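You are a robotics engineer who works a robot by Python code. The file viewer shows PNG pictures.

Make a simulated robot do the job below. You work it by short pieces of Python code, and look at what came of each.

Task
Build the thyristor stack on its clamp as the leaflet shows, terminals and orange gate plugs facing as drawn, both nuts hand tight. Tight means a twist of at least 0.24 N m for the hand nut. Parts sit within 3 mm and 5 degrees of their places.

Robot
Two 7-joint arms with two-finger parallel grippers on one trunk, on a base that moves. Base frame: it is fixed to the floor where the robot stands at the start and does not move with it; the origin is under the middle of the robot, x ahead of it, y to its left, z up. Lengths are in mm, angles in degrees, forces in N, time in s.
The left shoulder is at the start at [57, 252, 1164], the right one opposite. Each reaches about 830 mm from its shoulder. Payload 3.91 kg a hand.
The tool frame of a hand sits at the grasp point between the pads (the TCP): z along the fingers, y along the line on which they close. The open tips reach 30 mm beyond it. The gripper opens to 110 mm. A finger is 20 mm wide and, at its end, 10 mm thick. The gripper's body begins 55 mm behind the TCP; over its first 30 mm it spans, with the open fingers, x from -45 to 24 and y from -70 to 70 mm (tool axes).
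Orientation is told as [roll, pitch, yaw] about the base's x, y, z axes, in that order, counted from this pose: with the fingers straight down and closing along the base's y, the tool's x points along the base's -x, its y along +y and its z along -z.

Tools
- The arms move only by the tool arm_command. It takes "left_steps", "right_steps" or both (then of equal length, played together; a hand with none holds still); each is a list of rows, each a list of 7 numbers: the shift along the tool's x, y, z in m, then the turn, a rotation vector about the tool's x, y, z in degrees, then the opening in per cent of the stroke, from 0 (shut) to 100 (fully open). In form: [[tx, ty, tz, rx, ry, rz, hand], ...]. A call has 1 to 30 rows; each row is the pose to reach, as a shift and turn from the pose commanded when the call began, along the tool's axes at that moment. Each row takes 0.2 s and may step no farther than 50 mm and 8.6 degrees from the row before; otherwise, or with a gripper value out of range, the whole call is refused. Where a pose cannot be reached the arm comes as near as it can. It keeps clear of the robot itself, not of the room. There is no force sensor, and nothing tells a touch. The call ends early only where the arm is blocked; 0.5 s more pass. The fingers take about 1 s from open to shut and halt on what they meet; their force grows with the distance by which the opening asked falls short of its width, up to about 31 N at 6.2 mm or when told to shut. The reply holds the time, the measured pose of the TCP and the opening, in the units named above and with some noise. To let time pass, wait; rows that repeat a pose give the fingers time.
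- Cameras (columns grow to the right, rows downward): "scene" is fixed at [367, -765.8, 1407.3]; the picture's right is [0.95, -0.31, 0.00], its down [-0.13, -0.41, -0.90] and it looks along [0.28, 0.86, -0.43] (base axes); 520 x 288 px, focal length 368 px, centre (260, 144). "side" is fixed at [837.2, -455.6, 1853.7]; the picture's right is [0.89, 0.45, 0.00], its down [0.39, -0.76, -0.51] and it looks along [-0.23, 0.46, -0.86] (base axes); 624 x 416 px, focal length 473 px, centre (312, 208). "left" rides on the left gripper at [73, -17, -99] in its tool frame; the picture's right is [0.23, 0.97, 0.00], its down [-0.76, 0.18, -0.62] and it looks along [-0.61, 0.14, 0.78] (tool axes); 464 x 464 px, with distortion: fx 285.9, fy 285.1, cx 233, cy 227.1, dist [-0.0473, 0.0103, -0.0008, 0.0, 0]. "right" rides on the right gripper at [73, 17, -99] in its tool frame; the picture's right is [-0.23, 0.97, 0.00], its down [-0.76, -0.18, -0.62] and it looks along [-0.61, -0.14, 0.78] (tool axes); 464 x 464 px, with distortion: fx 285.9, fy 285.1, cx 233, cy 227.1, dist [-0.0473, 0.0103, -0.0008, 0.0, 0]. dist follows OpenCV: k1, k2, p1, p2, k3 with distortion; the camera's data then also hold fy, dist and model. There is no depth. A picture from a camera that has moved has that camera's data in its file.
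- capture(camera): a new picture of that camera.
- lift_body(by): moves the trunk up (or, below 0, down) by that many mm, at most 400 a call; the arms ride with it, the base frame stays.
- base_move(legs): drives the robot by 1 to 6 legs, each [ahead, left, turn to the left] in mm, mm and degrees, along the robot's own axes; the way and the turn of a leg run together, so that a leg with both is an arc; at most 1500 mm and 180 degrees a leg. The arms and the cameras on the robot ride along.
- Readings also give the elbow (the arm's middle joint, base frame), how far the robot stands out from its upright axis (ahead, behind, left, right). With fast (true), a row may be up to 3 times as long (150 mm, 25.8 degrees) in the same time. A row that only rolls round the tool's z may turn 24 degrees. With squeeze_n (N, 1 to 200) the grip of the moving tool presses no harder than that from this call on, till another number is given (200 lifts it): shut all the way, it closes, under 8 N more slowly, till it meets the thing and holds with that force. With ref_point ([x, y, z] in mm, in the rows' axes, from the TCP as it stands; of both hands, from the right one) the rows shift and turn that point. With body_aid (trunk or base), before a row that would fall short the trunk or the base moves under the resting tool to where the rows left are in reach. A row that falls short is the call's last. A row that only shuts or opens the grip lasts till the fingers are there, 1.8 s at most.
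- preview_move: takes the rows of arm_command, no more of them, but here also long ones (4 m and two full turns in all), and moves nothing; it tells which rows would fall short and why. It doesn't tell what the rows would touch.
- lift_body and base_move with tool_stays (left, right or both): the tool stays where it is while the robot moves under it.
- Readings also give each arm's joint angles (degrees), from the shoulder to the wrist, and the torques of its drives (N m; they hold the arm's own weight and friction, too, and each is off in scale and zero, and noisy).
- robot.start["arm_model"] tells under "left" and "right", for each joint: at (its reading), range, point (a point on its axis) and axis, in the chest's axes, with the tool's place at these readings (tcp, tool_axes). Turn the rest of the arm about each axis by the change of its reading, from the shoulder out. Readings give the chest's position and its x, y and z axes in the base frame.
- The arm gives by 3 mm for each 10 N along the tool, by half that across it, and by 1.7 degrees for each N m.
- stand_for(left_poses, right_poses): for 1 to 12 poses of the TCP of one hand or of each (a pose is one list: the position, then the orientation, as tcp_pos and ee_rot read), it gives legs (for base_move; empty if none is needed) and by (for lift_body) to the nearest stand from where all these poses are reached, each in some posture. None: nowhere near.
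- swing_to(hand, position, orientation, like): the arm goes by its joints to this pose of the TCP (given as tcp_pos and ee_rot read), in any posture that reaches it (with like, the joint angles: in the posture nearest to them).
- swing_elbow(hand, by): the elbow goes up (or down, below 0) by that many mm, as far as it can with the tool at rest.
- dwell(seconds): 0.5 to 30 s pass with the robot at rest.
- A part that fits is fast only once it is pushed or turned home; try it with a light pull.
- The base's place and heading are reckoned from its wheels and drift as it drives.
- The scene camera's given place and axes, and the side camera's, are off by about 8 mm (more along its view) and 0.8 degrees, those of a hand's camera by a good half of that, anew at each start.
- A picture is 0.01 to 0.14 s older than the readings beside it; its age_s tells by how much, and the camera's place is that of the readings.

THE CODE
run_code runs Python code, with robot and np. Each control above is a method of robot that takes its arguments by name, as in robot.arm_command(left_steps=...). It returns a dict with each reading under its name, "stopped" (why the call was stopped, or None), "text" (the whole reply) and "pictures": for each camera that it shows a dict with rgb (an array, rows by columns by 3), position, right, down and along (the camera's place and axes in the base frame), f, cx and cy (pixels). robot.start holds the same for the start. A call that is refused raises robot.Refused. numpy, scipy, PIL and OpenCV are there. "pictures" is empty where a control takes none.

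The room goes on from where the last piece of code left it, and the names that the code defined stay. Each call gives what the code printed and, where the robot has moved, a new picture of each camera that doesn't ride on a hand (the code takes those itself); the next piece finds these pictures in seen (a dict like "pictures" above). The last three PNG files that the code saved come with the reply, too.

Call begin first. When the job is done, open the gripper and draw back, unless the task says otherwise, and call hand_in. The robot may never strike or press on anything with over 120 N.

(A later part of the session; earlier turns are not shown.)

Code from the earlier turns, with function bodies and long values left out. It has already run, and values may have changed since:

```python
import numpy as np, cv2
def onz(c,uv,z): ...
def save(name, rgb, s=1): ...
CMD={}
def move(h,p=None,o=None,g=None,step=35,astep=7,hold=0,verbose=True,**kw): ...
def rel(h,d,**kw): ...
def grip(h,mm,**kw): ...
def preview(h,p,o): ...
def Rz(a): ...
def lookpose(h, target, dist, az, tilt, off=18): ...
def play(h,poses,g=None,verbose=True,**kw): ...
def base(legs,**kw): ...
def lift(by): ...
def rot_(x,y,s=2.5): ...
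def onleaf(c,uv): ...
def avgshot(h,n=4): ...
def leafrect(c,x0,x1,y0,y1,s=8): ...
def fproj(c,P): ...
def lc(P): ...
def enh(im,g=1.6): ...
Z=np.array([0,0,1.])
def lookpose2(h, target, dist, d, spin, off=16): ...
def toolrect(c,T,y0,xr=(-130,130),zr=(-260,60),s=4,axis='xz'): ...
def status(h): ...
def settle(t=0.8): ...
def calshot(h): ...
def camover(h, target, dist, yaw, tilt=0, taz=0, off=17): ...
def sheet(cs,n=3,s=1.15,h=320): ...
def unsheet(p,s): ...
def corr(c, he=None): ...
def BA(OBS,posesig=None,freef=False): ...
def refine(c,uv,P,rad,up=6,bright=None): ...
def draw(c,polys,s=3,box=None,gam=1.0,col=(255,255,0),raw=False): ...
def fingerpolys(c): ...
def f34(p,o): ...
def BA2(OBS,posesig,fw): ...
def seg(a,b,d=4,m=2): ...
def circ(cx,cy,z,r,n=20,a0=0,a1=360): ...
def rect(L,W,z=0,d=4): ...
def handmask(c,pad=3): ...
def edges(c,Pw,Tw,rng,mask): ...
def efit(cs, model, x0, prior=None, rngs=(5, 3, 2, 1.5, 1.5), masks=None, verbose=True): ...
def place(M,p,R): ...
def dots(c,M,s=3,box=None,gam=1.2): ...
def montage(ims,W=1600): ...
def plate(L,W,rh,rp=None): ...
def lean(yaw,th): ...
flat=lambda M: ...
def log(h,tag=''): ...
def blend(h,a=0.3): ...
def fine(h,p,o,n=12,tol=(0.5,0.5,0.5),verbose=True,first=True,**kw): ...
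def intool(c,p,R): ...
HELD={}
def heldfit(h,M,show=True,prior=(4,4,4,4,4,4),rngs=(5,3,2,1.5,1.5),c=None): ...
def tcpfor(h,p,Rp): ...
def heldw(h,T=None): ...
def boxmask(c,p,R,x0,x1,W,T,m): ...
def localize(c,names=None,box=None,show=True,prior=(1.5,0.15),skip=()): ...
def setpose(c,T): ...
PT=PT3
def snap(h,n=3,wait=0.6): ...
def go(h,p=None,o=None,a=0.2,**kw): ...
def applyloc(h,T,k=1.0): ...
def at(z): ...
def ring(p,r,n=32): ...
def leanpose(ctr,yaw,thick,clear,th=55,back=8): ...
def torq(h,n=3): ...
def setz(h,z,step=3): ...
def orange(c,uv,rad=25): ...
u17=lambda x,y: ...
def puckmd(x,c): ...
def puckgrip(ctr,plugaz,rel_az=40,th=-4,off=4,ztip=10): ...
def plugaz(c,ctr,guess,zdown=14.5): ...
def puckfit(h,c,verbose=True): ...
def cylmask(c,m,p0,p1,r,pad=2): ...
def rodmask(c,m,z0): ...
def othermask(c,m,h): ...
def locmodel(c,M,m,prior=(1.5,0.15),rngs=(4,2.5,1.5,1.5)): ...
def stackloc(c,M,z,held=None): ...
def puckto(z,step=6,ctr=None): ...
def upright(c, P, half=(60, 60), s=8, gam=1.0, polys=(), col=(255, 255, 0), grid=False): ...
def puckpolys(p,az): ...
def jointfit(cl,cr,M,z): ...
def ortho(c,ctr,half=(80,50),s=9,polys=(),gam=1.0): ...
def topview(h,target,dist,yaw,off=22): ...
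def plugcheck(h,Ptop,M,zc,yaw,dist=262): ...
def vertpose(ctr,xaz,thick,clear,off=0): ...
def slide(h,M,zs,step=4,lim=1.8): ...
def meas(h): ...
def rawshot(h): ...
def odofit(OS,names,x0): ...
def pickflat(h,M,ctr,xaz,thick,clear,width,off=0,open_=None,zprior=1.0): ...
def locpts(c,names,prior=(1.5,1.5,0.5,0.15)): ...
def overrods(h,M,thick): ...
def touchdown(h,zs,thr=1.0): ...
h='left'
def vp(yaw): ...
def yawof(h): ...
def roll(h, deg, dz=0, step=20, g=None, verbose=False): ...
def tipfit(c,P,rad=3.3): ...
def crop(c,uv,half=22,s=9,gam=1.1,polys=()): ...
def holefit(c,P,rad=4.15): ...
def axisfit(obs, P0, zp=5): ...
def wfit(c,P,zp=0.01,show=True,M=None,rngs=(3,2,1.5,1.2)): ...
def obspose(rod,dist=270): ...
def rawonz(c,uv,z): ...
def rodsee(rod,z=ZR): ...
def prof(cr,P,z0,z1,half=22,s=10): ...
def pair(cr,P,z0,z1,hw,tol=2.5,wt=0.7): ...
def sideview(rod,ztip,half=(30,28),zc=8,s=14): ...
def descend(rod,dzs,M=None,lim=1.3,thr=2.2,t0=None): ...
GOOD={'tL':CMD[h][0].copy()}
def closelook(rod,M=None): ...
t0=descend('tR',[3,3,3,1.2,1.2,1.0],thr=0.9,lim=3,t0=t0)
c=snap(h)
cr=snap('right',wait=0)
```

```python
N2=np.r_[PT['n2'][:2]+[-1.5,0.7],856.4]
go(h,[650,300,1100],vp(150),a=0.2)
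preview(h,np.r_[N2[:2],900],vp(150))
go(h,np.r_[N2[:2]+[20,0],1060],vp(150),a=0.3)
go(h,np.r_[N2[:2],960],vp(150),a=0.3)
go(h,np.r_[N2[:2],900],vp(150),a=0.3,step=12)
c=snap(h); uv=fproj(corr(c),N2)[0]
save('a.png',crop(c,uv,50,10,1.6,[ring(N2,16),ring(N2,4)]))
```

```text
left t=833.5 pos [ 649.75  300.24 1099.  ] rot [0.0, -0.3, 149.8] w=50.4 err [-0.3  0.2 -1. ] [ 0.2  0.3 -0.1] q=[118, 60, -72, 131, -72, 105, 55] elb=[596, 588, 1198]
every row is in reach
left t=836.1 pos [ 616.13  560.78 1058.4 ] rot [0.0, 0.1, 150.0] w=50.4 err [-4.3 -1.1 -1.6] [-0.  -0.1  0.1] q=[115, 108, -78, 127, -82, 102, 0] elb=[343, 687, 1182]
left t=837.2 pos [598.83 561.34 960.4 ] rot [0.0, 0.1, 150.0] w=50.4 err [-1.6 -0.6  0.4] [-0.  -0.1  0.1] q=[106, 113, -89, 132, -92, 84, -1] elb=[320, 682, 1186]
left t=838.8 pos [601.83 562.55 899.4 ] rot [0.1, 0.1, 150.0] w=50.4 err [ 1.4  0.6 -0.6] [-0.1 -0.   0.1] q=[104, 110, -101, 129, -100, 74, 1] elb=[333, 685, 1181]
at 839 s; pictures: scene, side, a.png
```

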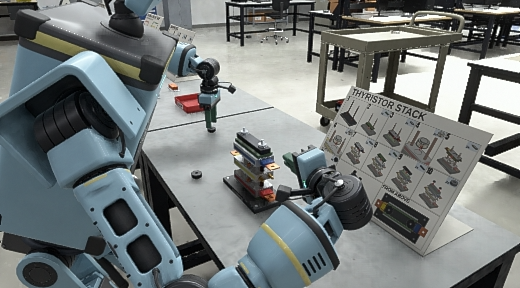

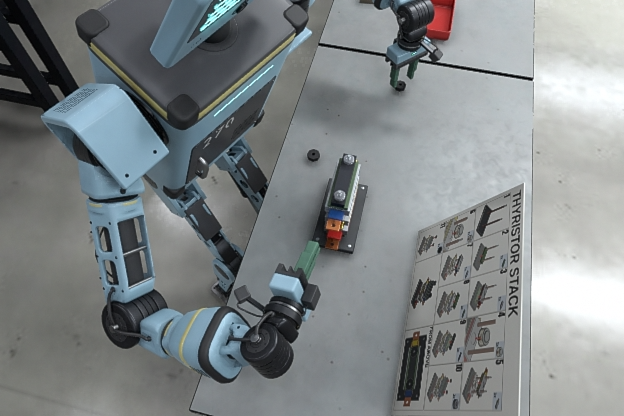

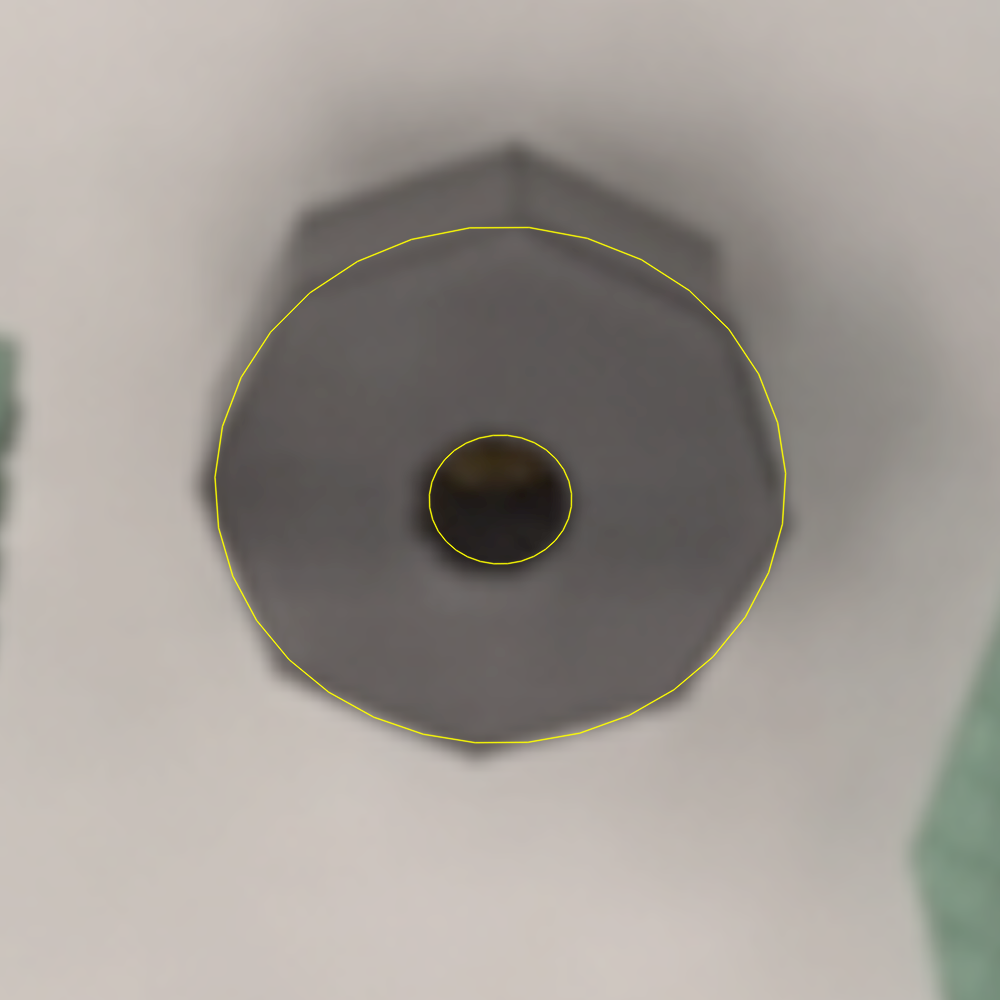

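```python
def octa(rf,z=0,d=2.5):
    # flats' normals at 0,45,...; rf = half width across flats
    rc=rf/np.cos(np.pi/8); a=np.radians(22.5+45*np.arange(9)); Pp=np.c_[rc*np.cos(a),rc*np.sin(a),np.full(9,z)]
    return [seg(Pp[i-1] if i else Pp[7],Pp[i],d,1.2) for i in range(8)]
def nutmodel(ctr,ang,c,rf=15.5,hh=12.5,rh=4.3):
    R=Rz(ang); o=corr(c)['position']; T=octa(rf); B=octa(rf,-hh); out=[circ(0,0,0,rh,20)]
    for i in range(8):
        n=R@[np.cos(np.radians(45*i)),np.sin(np.radians(45*i)),0]
        key=(i,id(c)); 
        if key not in VIS: VIS[key]=(o-(ctr+n*rf))@n/np.linalg.norm(o-ctr)
        if VIS[key]>0.12: out.append(B[i])
        elif VIS[key]<0: out.append(T[i])
    return place(np.vstack(out),ctr,R)
cs=[c]
for d in (-100,100,100):
    roll(h,d); cs.append(snap(h))
# start angle from the nearest lower corner in the first picture
Pc=np.ravel(onz(corr(cs[0]),uv+[(517-500)/10,(226-500)/10],N2[2])); a0=np.degrees(np.arctan2(*(Pc-N2)[1::-1]))-22.5; print(a0)
VIS={}
md=lambda x,c:nutmodel(x[:3]+c['tcp'][1][:,1]*x[7],x[3],c,x[4],x[5],x[6])
xn=efit(cs,md,np.r_[N2,a0,15.5,12.5,4.3,-0.3],[3,3,3,5,1,2,1,0.5],rngs=(5,3,2,1.5,1.5))
save('a.png',montage([dots(cc,md(xn,cc),7,tuple(np.r_[fproj(corr(cc),xn[:3])[0]-50,fproj(corr(cc),xn[:3])[0]+45]),1.5) for cc in cs]))
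print(status(h))
```

```text
-42.804689690913285
fit [600.11 561.81 857.1  -44.03  15.51  11.31   4.29  -0.43] n [49, 41, 20, 60] med 0.16
left t=845.4 pos [602.13 562.65 899.8 ] rot [0.2, 0.1, -110.1] w=50.4 err [ 1.3  0.5 -0. ] [ 0.  -0.2 -0. ] q=[108, 110, -103, 129, -100, 75, 101] elb=[333, 687, 1176]
at 845 s; pictures: scene, side, a.png
```

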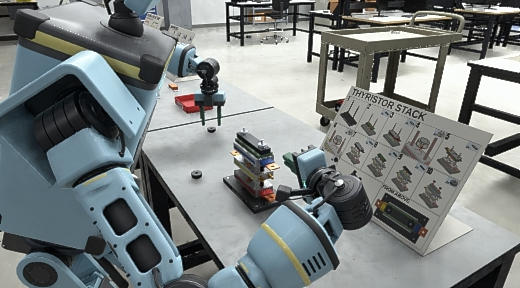

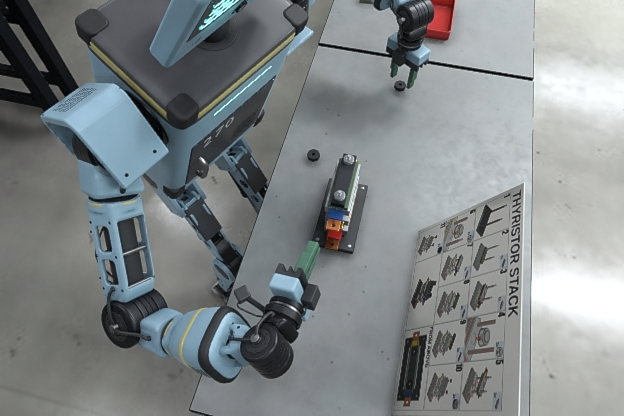

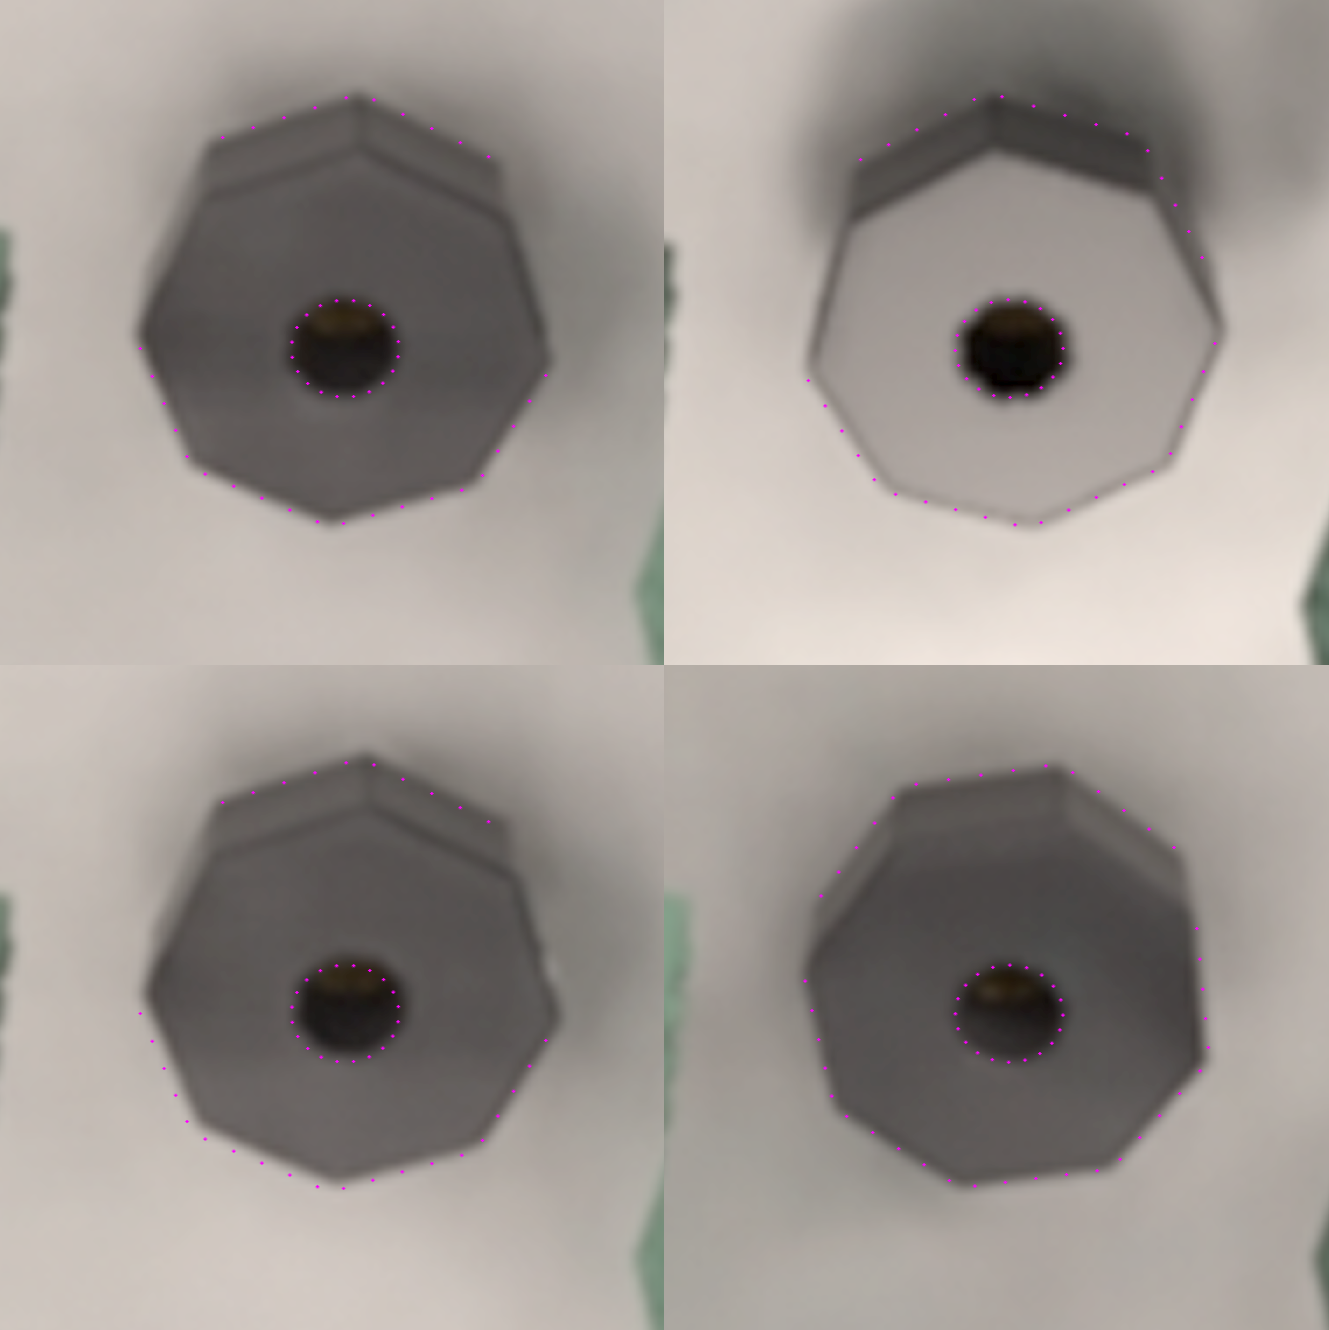

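```python
def nfit(c,ctr,ang,zp=0.01,rngs=(4,2,1.5,1.2),show=True):
    VIS.clear(); md=lambda x,c:nutmodel(x[:3],x[3],c,15.5,11.4,4.3)
    x=efit([c],md,np.r_[ctr,ang],[5,5,zp,15],rngs=rngs,masks=[handmask(c,2)],verbose=False)
    p,R=c['tcp']; t=R.T@(x[:3]-p); yw=np.degrees(np.arctan2(R[1,0],R[0,0])); ra=(x[3]-yw+22.5)%45-22.5
    if show: print('nut',x,'in tool',t,'flat off',round(ra,1),'w',c['w'])
    uv=fproj(corr(c),x[:3])[0]
    return x,t,ra,dots(c,md(x,c),6,(uv[0]-58,uv[1]-55,uv[0]+58,uv[1]+45),1.5)
xn=xn[:4].copy()
roll(h,181-250); print(status(h))
move(h,np.r_[xn[:2],884],vp(181),step=4)
c=snap(h); x,t,ra,im=nfit(c,xn[:3],xn[3])
move(h,np.r_[CMD[h][0][:2]+0.7*(x[:2]-CMD[h][0][:2]),874],vp(181+0.7*ra),step=3)
c=snap(h); x,t,ra,im2=nfit(c,x[:3],x[3]); nfit(c,x[:3],x[3],5)
save('a.png',montage([im,im2]))
```

```text
left t=846.6 pos [601.93 561.55 900.5 ] rot [0.2, 0.1, -179.0] w=50.4 err [ 1.1 -0.6  0.7] [-0.2 -0.1  0.1] q=[107, 110, -103, 129, -100, 74, 32] elb=[336, 685, 1176]
left t=847.9 pos [599.43 560.64 884.1 ] rot [0.2, 0.2, -178.9] w=50.4 err [-0.7 -1.2  0.1] [-0.2 -0.2  0.2] q=[105, 109, -105, 128, -102, 71, 32] elb=[339, 687, 1181]
nut [600.93 562.07 857.1  -43.72] in tool [ 0.82 -0.24 26.9 ] flat off 0.3 w 50.4
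left t=849.7 pos [602.03 560.85 875.1 ] rot [0.2, 0.2, -178.9] w=50.4 err [ 1.3 -1.1  1.1] [-0.2 -0.2  0. ] q=[104, 108, -106, 127, -103, 69, 33] elb=[345, 684, 1179]
nut [600.99 562.32 857.1  -43.56] in tool [ 0.31 -0.32 16.9 ] flat off 0.2 w 50.4
nut [601.13 562.33 857.35 -43.56] in tool [ 0.45 -0.33 16.65] flat off 0.2 w 50.4
at 850 s; pictures: scene, side, a.png
```

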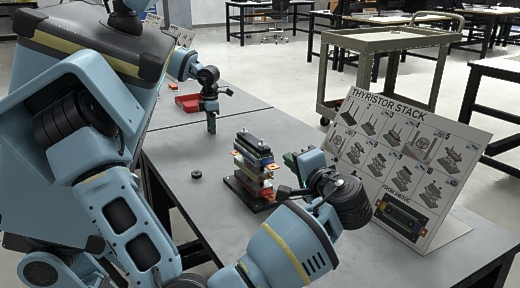

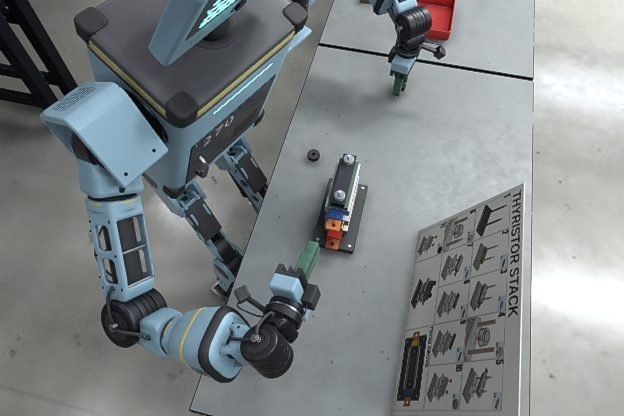

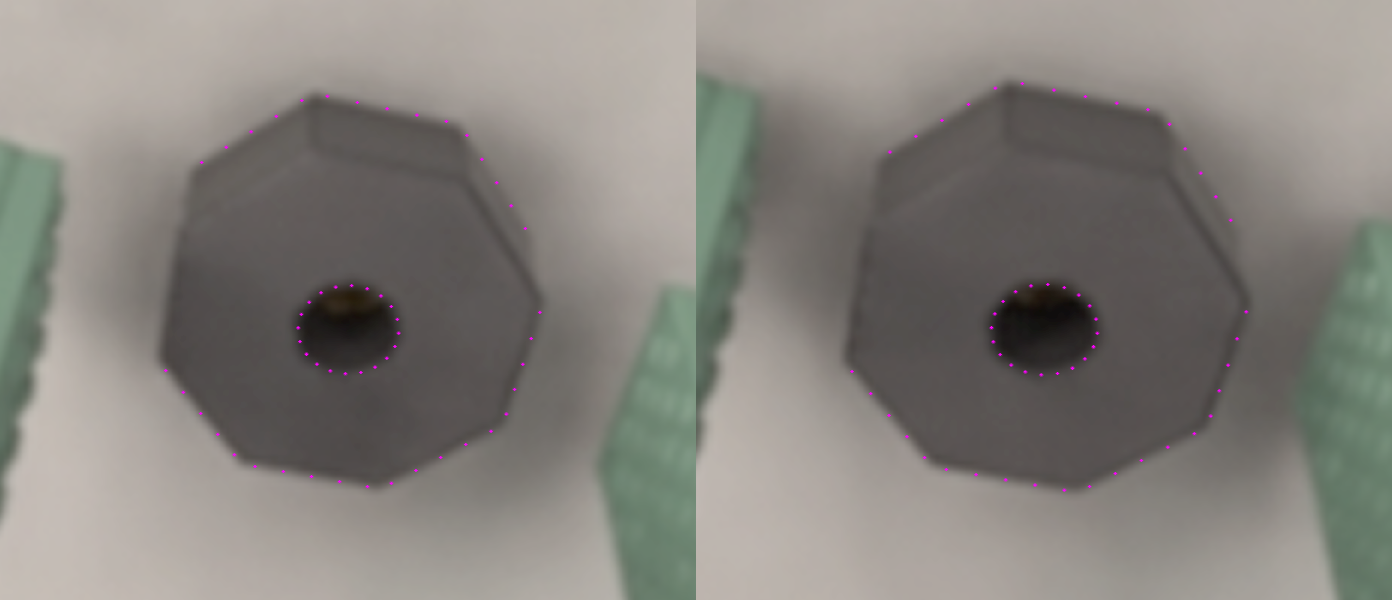

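```python
grip(h,35); grip(h,0)
c=snap(h); x,t,ra,im=nfit(c,x[:3],x[3])
rel(h,[0,0,15],step=3)
c=snap(h); x,t,ra,im2=nfit(c,x[:3]+[0,0,15],x[3]); HELD[h]=(t,CMD[h][1].T)
save('a.png',montage([im,im2]))
go(h,np.r_[CMD[h][0][:2]+[20,0],1000],CMD[h][1],a=0.2)
go(h,[650,400,1100],vp(170),a=0.2)
go(h,np.r_[GOOD['tR'][:2],1110],vp(170),a=0.2)
go(h,np.r_[GOOD['tR'][:2],1100],vp(170),a=0.2)
cr,im=sideview('tR',CMD[h][0][2]-30,half=(30,45),zc=25,s=11); save('b.png',im)
```

```text
left t=851.0 pos [601.93 560.95 875.2 ] rot [0.2, 0.2, -178.9] w=35.5 err [ 1.2 -1.   1.2] [-0.2 -0.2  0. ] q=[104, 108, -106, 127, -103, 69, 33] elb=[345, 684, 1179]
left t=851.8 pos [601.83 561.05 875.2 ] rot [0.2, 0.2, -178.9] w=30.7 err [ 1.1 -0.9  1.2] [-0.2 -0.2  0. ] q=[104, 108, -106, 127, -103, 69, 33] elb=[345, 684, 1179]
nut [601.03 562.28 857.1  -43.6 ] in tool [ 0.35 -0.28 16.9 ] flat off 0.2 w 30.7
left t=853.9 pos [601.33 562.85 889.4 ] rot [0.3, 0.2, -178.9] w=30.7 err [0.6 0.9 0.4] [-0.3 -0.2  0. ] q=[105, 109, -104, 128, -101, 72, 32] elb=[337, 686, 1182]
nut [601.04 562.28 872.1  -43.51] in tool [ 0.36 -0.28 16.9 ] flat off 0.3 w 30.7
left t=855.7 pos [621.23 562.79 999.7 ] rot [0.1, 0.0, -178.9] w=30.7 err [ 0.5  0.8 -0.3] [-0.1 -0.   0. ] q=[111, 109, -86, 128, -88, 92, 31] elb=[339, 686, 1180]
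left t=857.4 pos [ 649.55  399.44 1099.3 ] rot [-0.2, 0.0, 170.0] w=30.7 err [-0.4 -0.6 -0.7] [ 0.2 -0.   0.1] q=[118, 79, -71, 132, -73, 107, 56] elb=[504, 652, 1193]
left t=860.0 pos [ 643.04   48.33 1109.3 ] rot [-0.2, 0.0, 170.0] w=30.7 err [ 0.4 -1.5 -0.7] [ 0.2 -0.   0.1] q=[124, 15, -81, 105, -76, 99, 93] elb=[684, 346, 1245]
left t=860.6 pos [ 642.94   48.13 1098.5 ] rot [-0.1, 0.0, 170.0] w=30.7 err [ 0.3 -1.7 -1.5] [ 0.1 -0.   0.1] q=[124, 15, -81, 106, -77, 98, 94] elb=[685, 350, 1239]
observer: finger [ 1.75 11.65  7.4  41.04] rod [ 0.05  3.65 36.78 68.33]
at 861 s; pictures: scene, side, a.png, b.png
```

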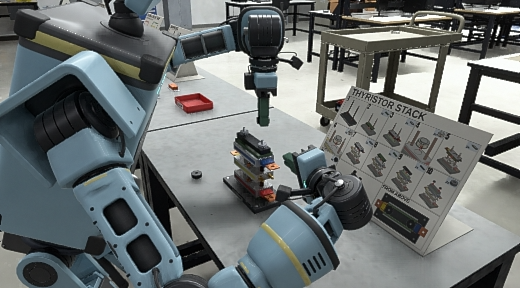

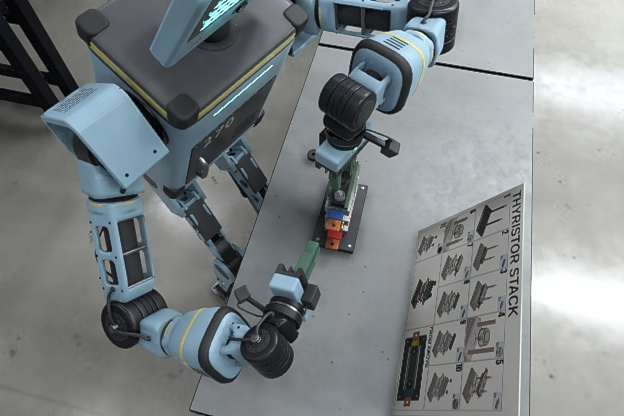

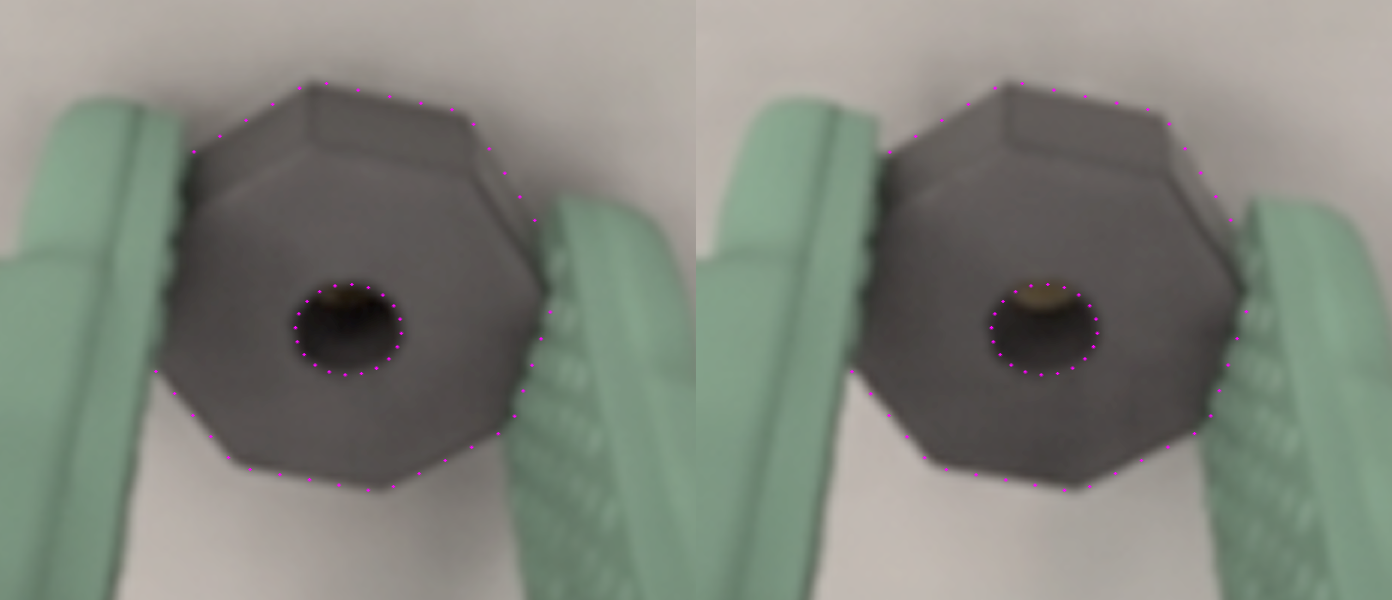

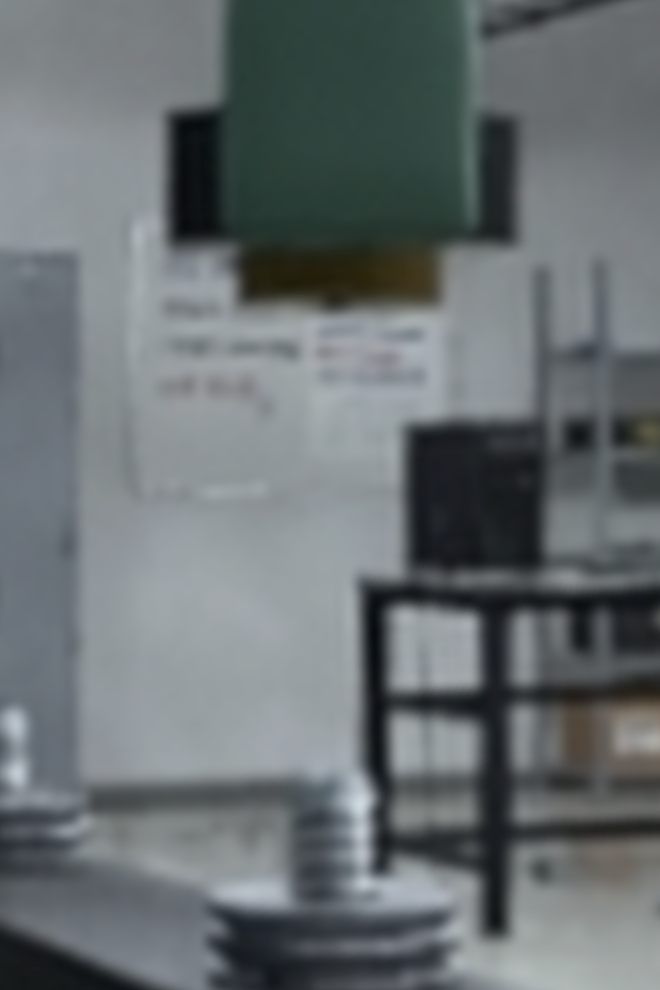

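```python
c,uv,P,t=rodsee('tR')
x,tn,ra,im=nfit(c,heldw(h,CMD[h])[0],yawof(h))
save('a.png',montage([crop(c,uv,40,7,polys=[ring(P,3.3)]),im]))
def nutside(rod,zguess,cr=None,show=True):
    # zguess: height of the nut's top; returns centre offset of octagon, boss, rod, and the top/bottom heights
    cr=cr or snap('right',n=4,wait=0); P=PT[rod]
    o=pair(cr,P,zguess-9,zguess-2.5,16.1,wt=1.2,tol=3); b=pair(cr,P,zguess-16.3,zguess-13,9.0,wt=0.6,tol=3)
    rd=pair(cr,P,1013,1019,3.8,tol=3,wt=0.5)
    print('observer: octagon',o,'boss',b,'rod',rd)
    return cr,upright(cr,P+[0,0,3],(27,27),14,1.3)
nutside('tR',x[2])
move(h,CMD[h][0]-0.7*CMD[h][1][:,0]+[0,0,1061-CMD[h][0][2]],CMD[h][1],step=6)
settle(0.5)
cr,im=nutside('tR',CMD[h][0][2]-17); save('b.png',im)
c=snap(h,wait=0); A=np.r_[CMD[h][0][:2],1010.3]
save('c.png',crop(c,fproj(corr(c),A+[0,0,15])[0],60,8,1.5,[ring(A,11.3)]))
```

```text
rod seen [-0.06  0.55  0.  ] tool [-0.68 -1.12 77.5 ] read [ 0.18 -1.5  -1.  ]
nut [ 643.13   49.79 1082.8  -189.93] in tool [ 0.41 -0.34 16.9 ] flat off 0.0 w 30.7
observer: octagon [ 1.1  15.8  93.5  61.53] boss [ 0.8   9.4  56.13 45.06] rod [  0.1    3.7   36.11 126.96]
left t=863.0 pos [ 642.74   48.43 1061.6 ] rot [-0.1, 0.0, 170.0] w=30.7 err [ 0.8 -1.2  0.6] [ 0.1 -0.   0.1] q=[120, 16, -84, 108, -81, 95, 94] elb=[687, 348, 1217]
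observer: octagon [  0.85  15.75 110.93  22.68] boss [ 0.55  9.35 74.96 22.42] rod [ 0.05  3.75 36.69 89.63]
at 863 s; pictures: scene, side, a.png, b.png, c.png
```

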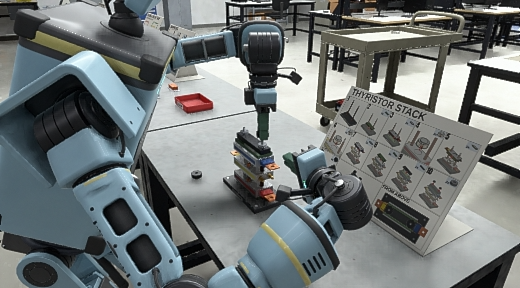

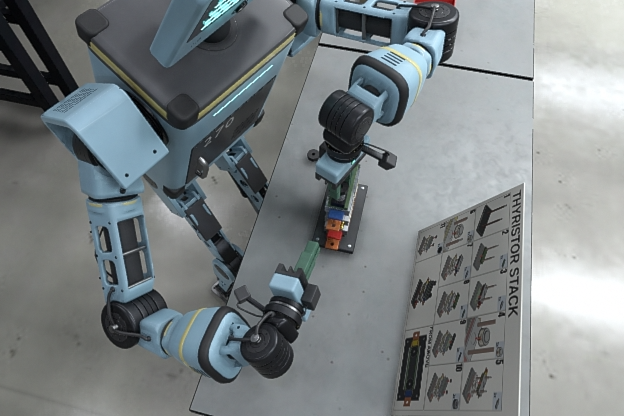

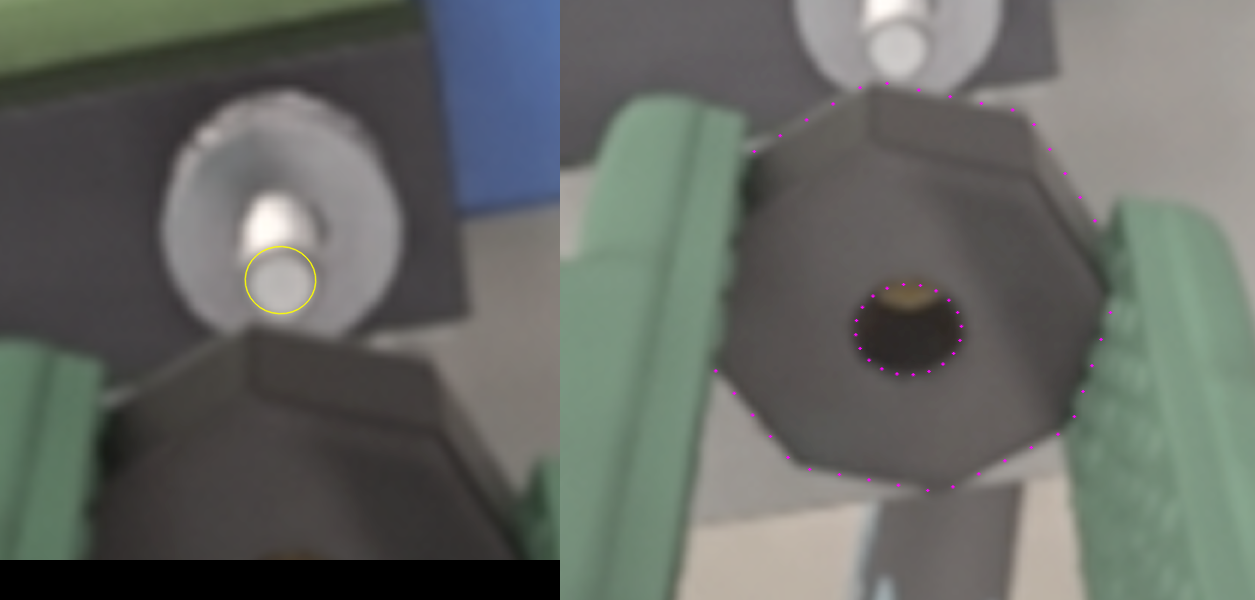

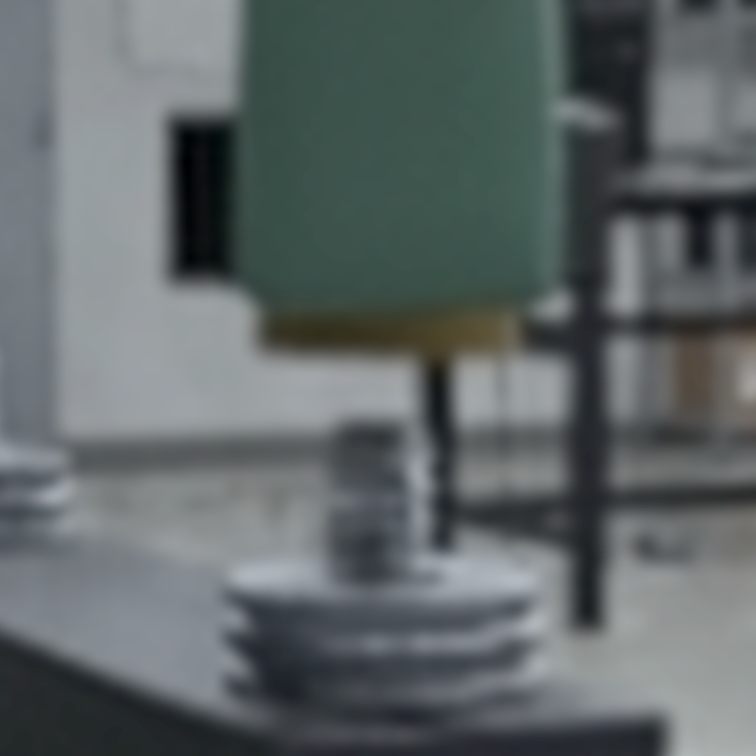

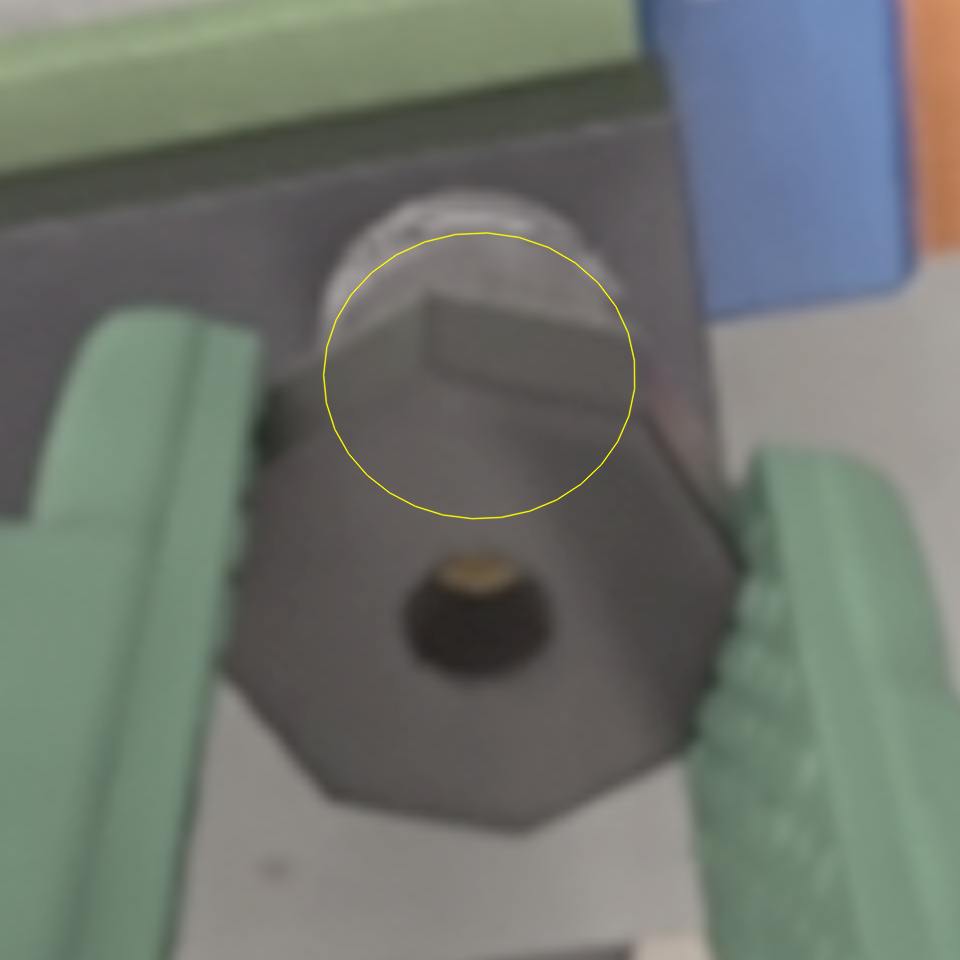

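```python
def nuttop(cr,rod,zg):
    # heights of the octagon's upper and lower edges, read at its left rim where the wall is light
    P=PT[rod]; cc=corr(cr); d=np.array(P,float)-cc['position']; d[2]=0; d/=np.linalg.norm(d); r=np.cross(d,Z)
    zs=np.arange(zg-22,zg+6,0.05); xs=np.arange(-14.2,-12.7,0.25); X,Zz=np.meshgrid(xs,zs)
    uv=fproj(cc,np.c_[P[:2]+X.reshape(-1,1)*r[:2],Zz.ravel()]).astype(np.float32).reshape(X.shape+(2,))
    pr=cv2.remap(cr['rgb'].astype(np.float32),uv[...,0],uv[...,1],cv2.INTER_CUBIC).mean((1,2)); g=np.r_[np.zeros(8),pr[16:]-pr[:-16],np.zeros(8)]
    a=np.abs(zs-zg)<5; b=np.abs(zs-zg+11.5)<5
    return round(zs[a][np.argmax(g[a])],2),round(zs[b][np.argmin(g[b])],2)
def nutdown(rod,dzs,t0,thr=1.2):
    ims=[]
    for dz in dzs:
        move(h,CMD[h][0]-[0,0,dz],CMD[h][1],step=1.5,verbose=False); t=torq(h,3); c=snap(h,wait=0)
        x,tn,ra,im=nfit(c,heldw(h,CMD[h])[0],yawof(h)); cr,im2=nutside(rod,x[2])
        print('   z',round(CMD[h][0][2],1),'top',nuttop(cr,rod,x[2]),'dtorque',t-t0); ims.append(cv2.resize(im2,(530,530),interpolation=cv2.INTER_AREA))
        if (t0-t)[0]>thr or np.linalg.norm(tn-HELD[h][0])>1.0: print('HALT'); break
    save('a.png',montage(ims))
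move(h,CMD[h][0]-0.7*CMD[h][1][:,0]-0.7*CMD[h][1][:,1]+[0,0,-2],CMD[h][1],step=6)
t0=torq(h,4); cr,im=nutside('tR',CMD[h][0][2]-17); print(nuttop(cr,'tR',CMD[h][0][2]-17)); save('b.png',im)
c=snap(h,wait=0); A=np.r_[heldw(h,CMD[h])[0][:2],1010.3]
save('c.png',crop(c,fproj(corr(c),A+[0,0,5])[0],40,10,1.5,[ring(A,11.3)]))
```

```text
left t=863.9 pos [ 640.34   49.92 1061.  ] rot [-0.1, 0.0, 170.0] w=30.7 err [-1.1 -0.5  2. ] [ 0.1 -0.   0.1] q=[120, 16, -84, 109, -81, 95, 95] elb=[690, 351, 1220]
observer: octagon [  0.45  16.15 128.52  48.32] boss [-0.55  9.15 91.24 23.81] rod [ 0.15  3.65 55.18 92.  ]
(np.float64(1042.0), np.float64(1029.75))
at 866 s; pictures: scene, side, b.png, c.png
```

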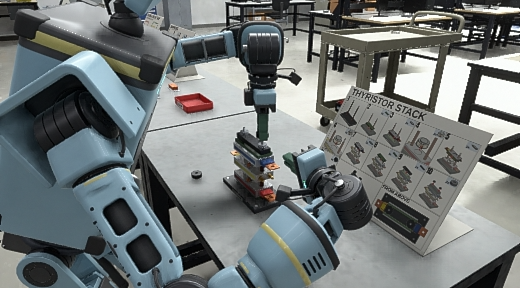

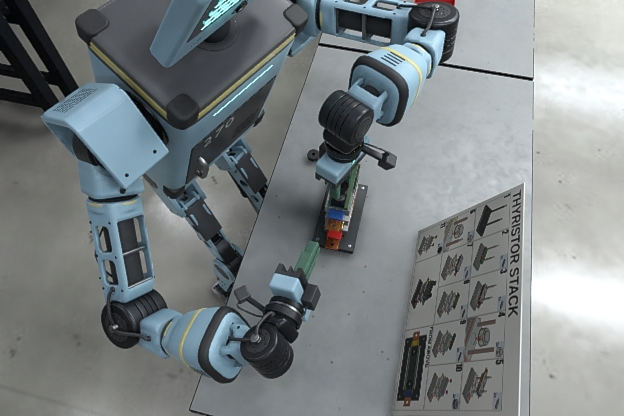

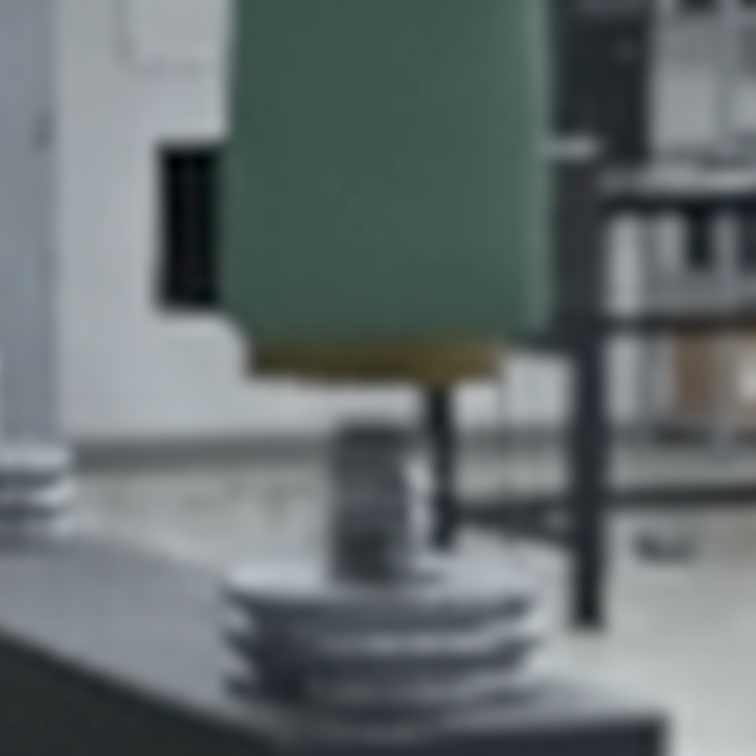

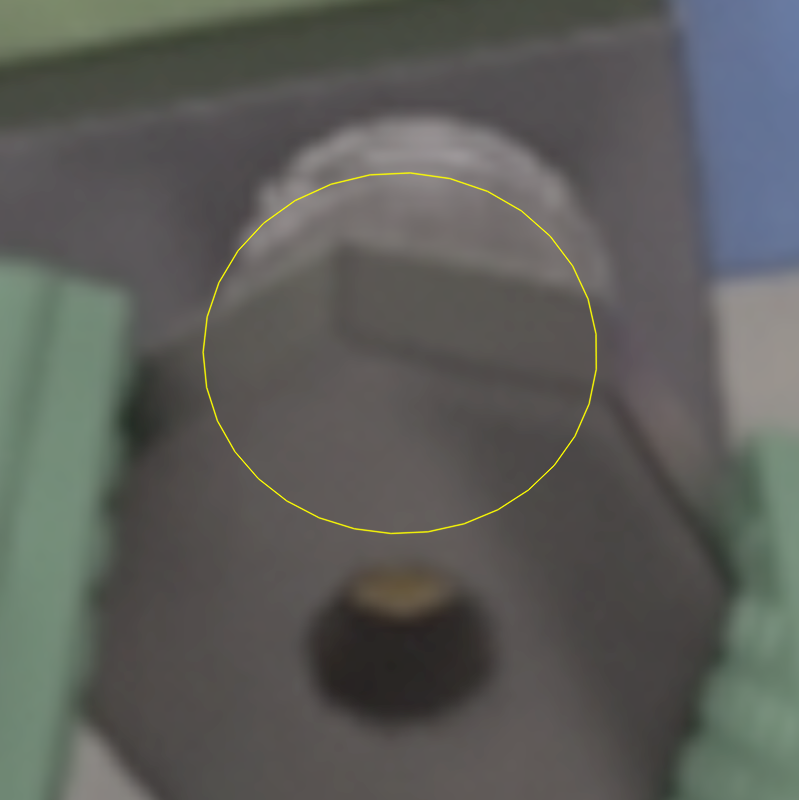

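```python
def ylook(rod):
    c=snap(h,n=4,wait=0); A=np.r_[heldw(h,CMD[h])[0][:2],1010.3]
    return crop(c,fproj(corr(c),A+[0,0,5])[0],38,10,1.5,[ring(A,11.3),ring(A-[0,0,7],11.3)])
move(h,CMD[h][0]+0.15*CMD[h][1][:,0]+0.55*CMD[h][1][:,1]+[0,0,-1.5],CMD[h][1],step=6)
t0=torq(h,4); cr,im=nutside('tR',CMD[h][0][2]-17); print(nuttop(cr,'tR',CMD[h][0][2]-17)); save('b.png',montage([im,ylook('tR')]))
```

```text
left t=866.4 pos [ 640.74   48.02 1059.7 ] rot [-0.1, 0.0, 170.0] w=30.7 err [-0.7 -1.9  2.2] [ 0.1 -0.   0.1] q=[120, 16, -84, 109, -81, 95, 95] elb=[691, 350, 1215]
observer: octagon [  0.35  16.35 112.22  72.06] boss [-0.4   9.3  81.16 60.44] rod [ 0.15  3.65 55.87 68.81]
(np.float64(1040.95), np.float64(1028.75))
at 868 s; pictures: scene, side, b.png
```

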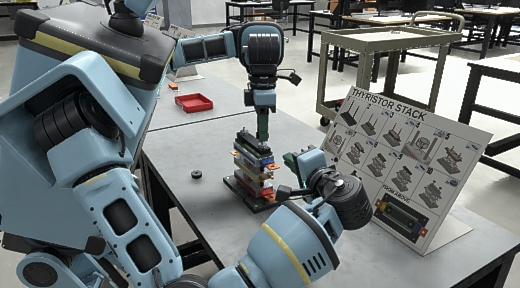

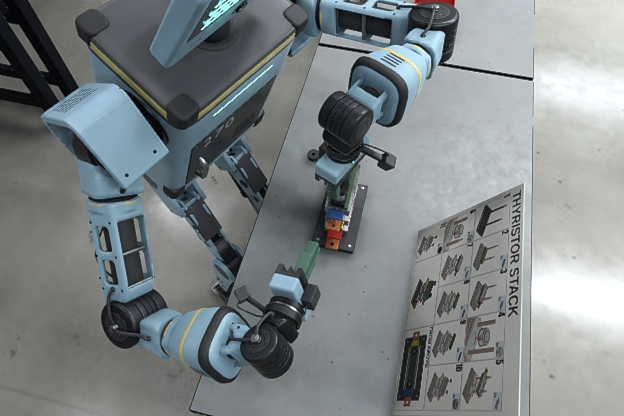

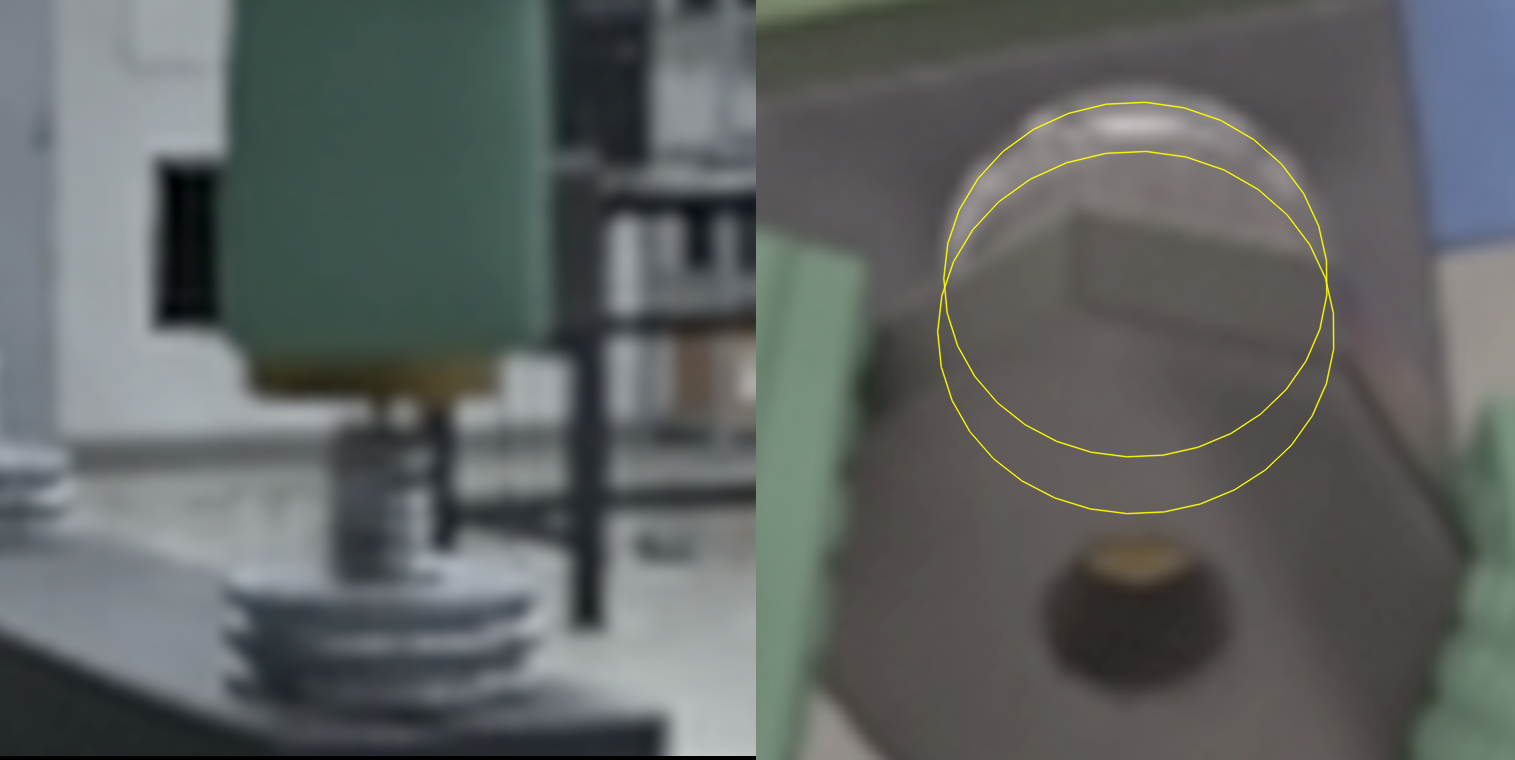

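```python
move(h,CMD[h][0]+0.3*CMD[h][1][:,0]+[0,0,-0.5],CMD[h][1],verbose=False)
nutdown('tR',[1,1,1,1,1,1],t0,thr=1.2)
```

```text
nut [ 642.11   50.02 1039.1  -190.17] in tool [ 0.32 -0.23 16.9 ] flat off -0.2 w 30.7
observer: octagon [  0.55  16.05 122.79  77.82] boss [-0.15  9.35 74.99 59.28] rod [ 0.1   3.6  52.68 60.71]
   z 1056.0 top (np.float64(1039.1), np.float64(1026.9)) dtorque [-0.1  -0.52  0.17  0.09 -0.05  0.01  0.01]
nut [ 642.08   50.01 1038.1  -190.34] in tool [ 0.29 -0.22 16.9 ] flat off -0.4 w 30.7
observer: octagon [  0.55  16.05 125.77  73.89] boss [-0.    9.2  81.52 70.39] rod [ 0.1   3.6  51.6  65.04]
   z 1055.0 top (np.float64(1039.1), np.float64(1026.9)) dtorque [-0.18 -0.25  0.29  0.19 -0.05 -0.01 -0.02]
nut [ 642.14   50.01 1037.1  -190.6 ] in tool [ 0.35 -0.23 16.9 ] flat off -0.6 w 30.7
observer: octagon [  0.6   16.   133.    68.77] boss [-0.1   9.5  63.98 26.51] rod [ 1.05  4.25 54.31 61.19]
   z 1054.0 top (np.float64(1037.3), np.float64(1025.0)) dtorque [-0.35 -0.41 -0.01  0.19  0.02  0.21 -0.  ]
nut [ 642.26   49.95 1036.1  -190.44] in tool [ 0.47 -0.19 16.9 ] flat off -0.5 w 30.7
observer: octagon [  0.2   16.4  139.32  64.9 ] boss [-0.85  9.55 50.38  7.5 ] rod [ 1.05  4.25 49.6  57.03]
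   z 1053.0 top (np.float64(1036.25), np.float64(1023.5)) dtorque [-0.56 -0.45  0.1   0.46  0.03  0.05 -0.02]
nut [ 642.09   49.92 1035.1  -190.89] in tool [ 0.31 -0.13 16.9 ] flat off -0.9 w 30.7
observer: octagon [  0.2   16.4  134.99  61.8 ] boss [-0.25  9.55 19.49 16.44] rod [ 1.05  4.25 40.12 34.32]
   z 1052.0 top (np.float64(1035.15), np.float64(1022.4)) dtorque [ 0.01 -0.21  0.4   0.24 -0.02  0.04  0.02]
nut [ 642.09   49.99 1034.1  -190.68] in tool [ 0.3 -0.2 16.9] flat off -0.7 w 30.7
observer: octagon [  0.25  16.25 119.98  64.11] boss [-0.3   9.2  28.59 19.52] rod [ 0.95  4.25 33.37 28.76]
   z 1051.0 top (np.float64(1033.8), np.float64(1018.5)) dtorque [-0.28 -0.45  0.21  0.13 -0.02  0.02 -0.04]
at 881 s; pictures: scene, side, a.png
```

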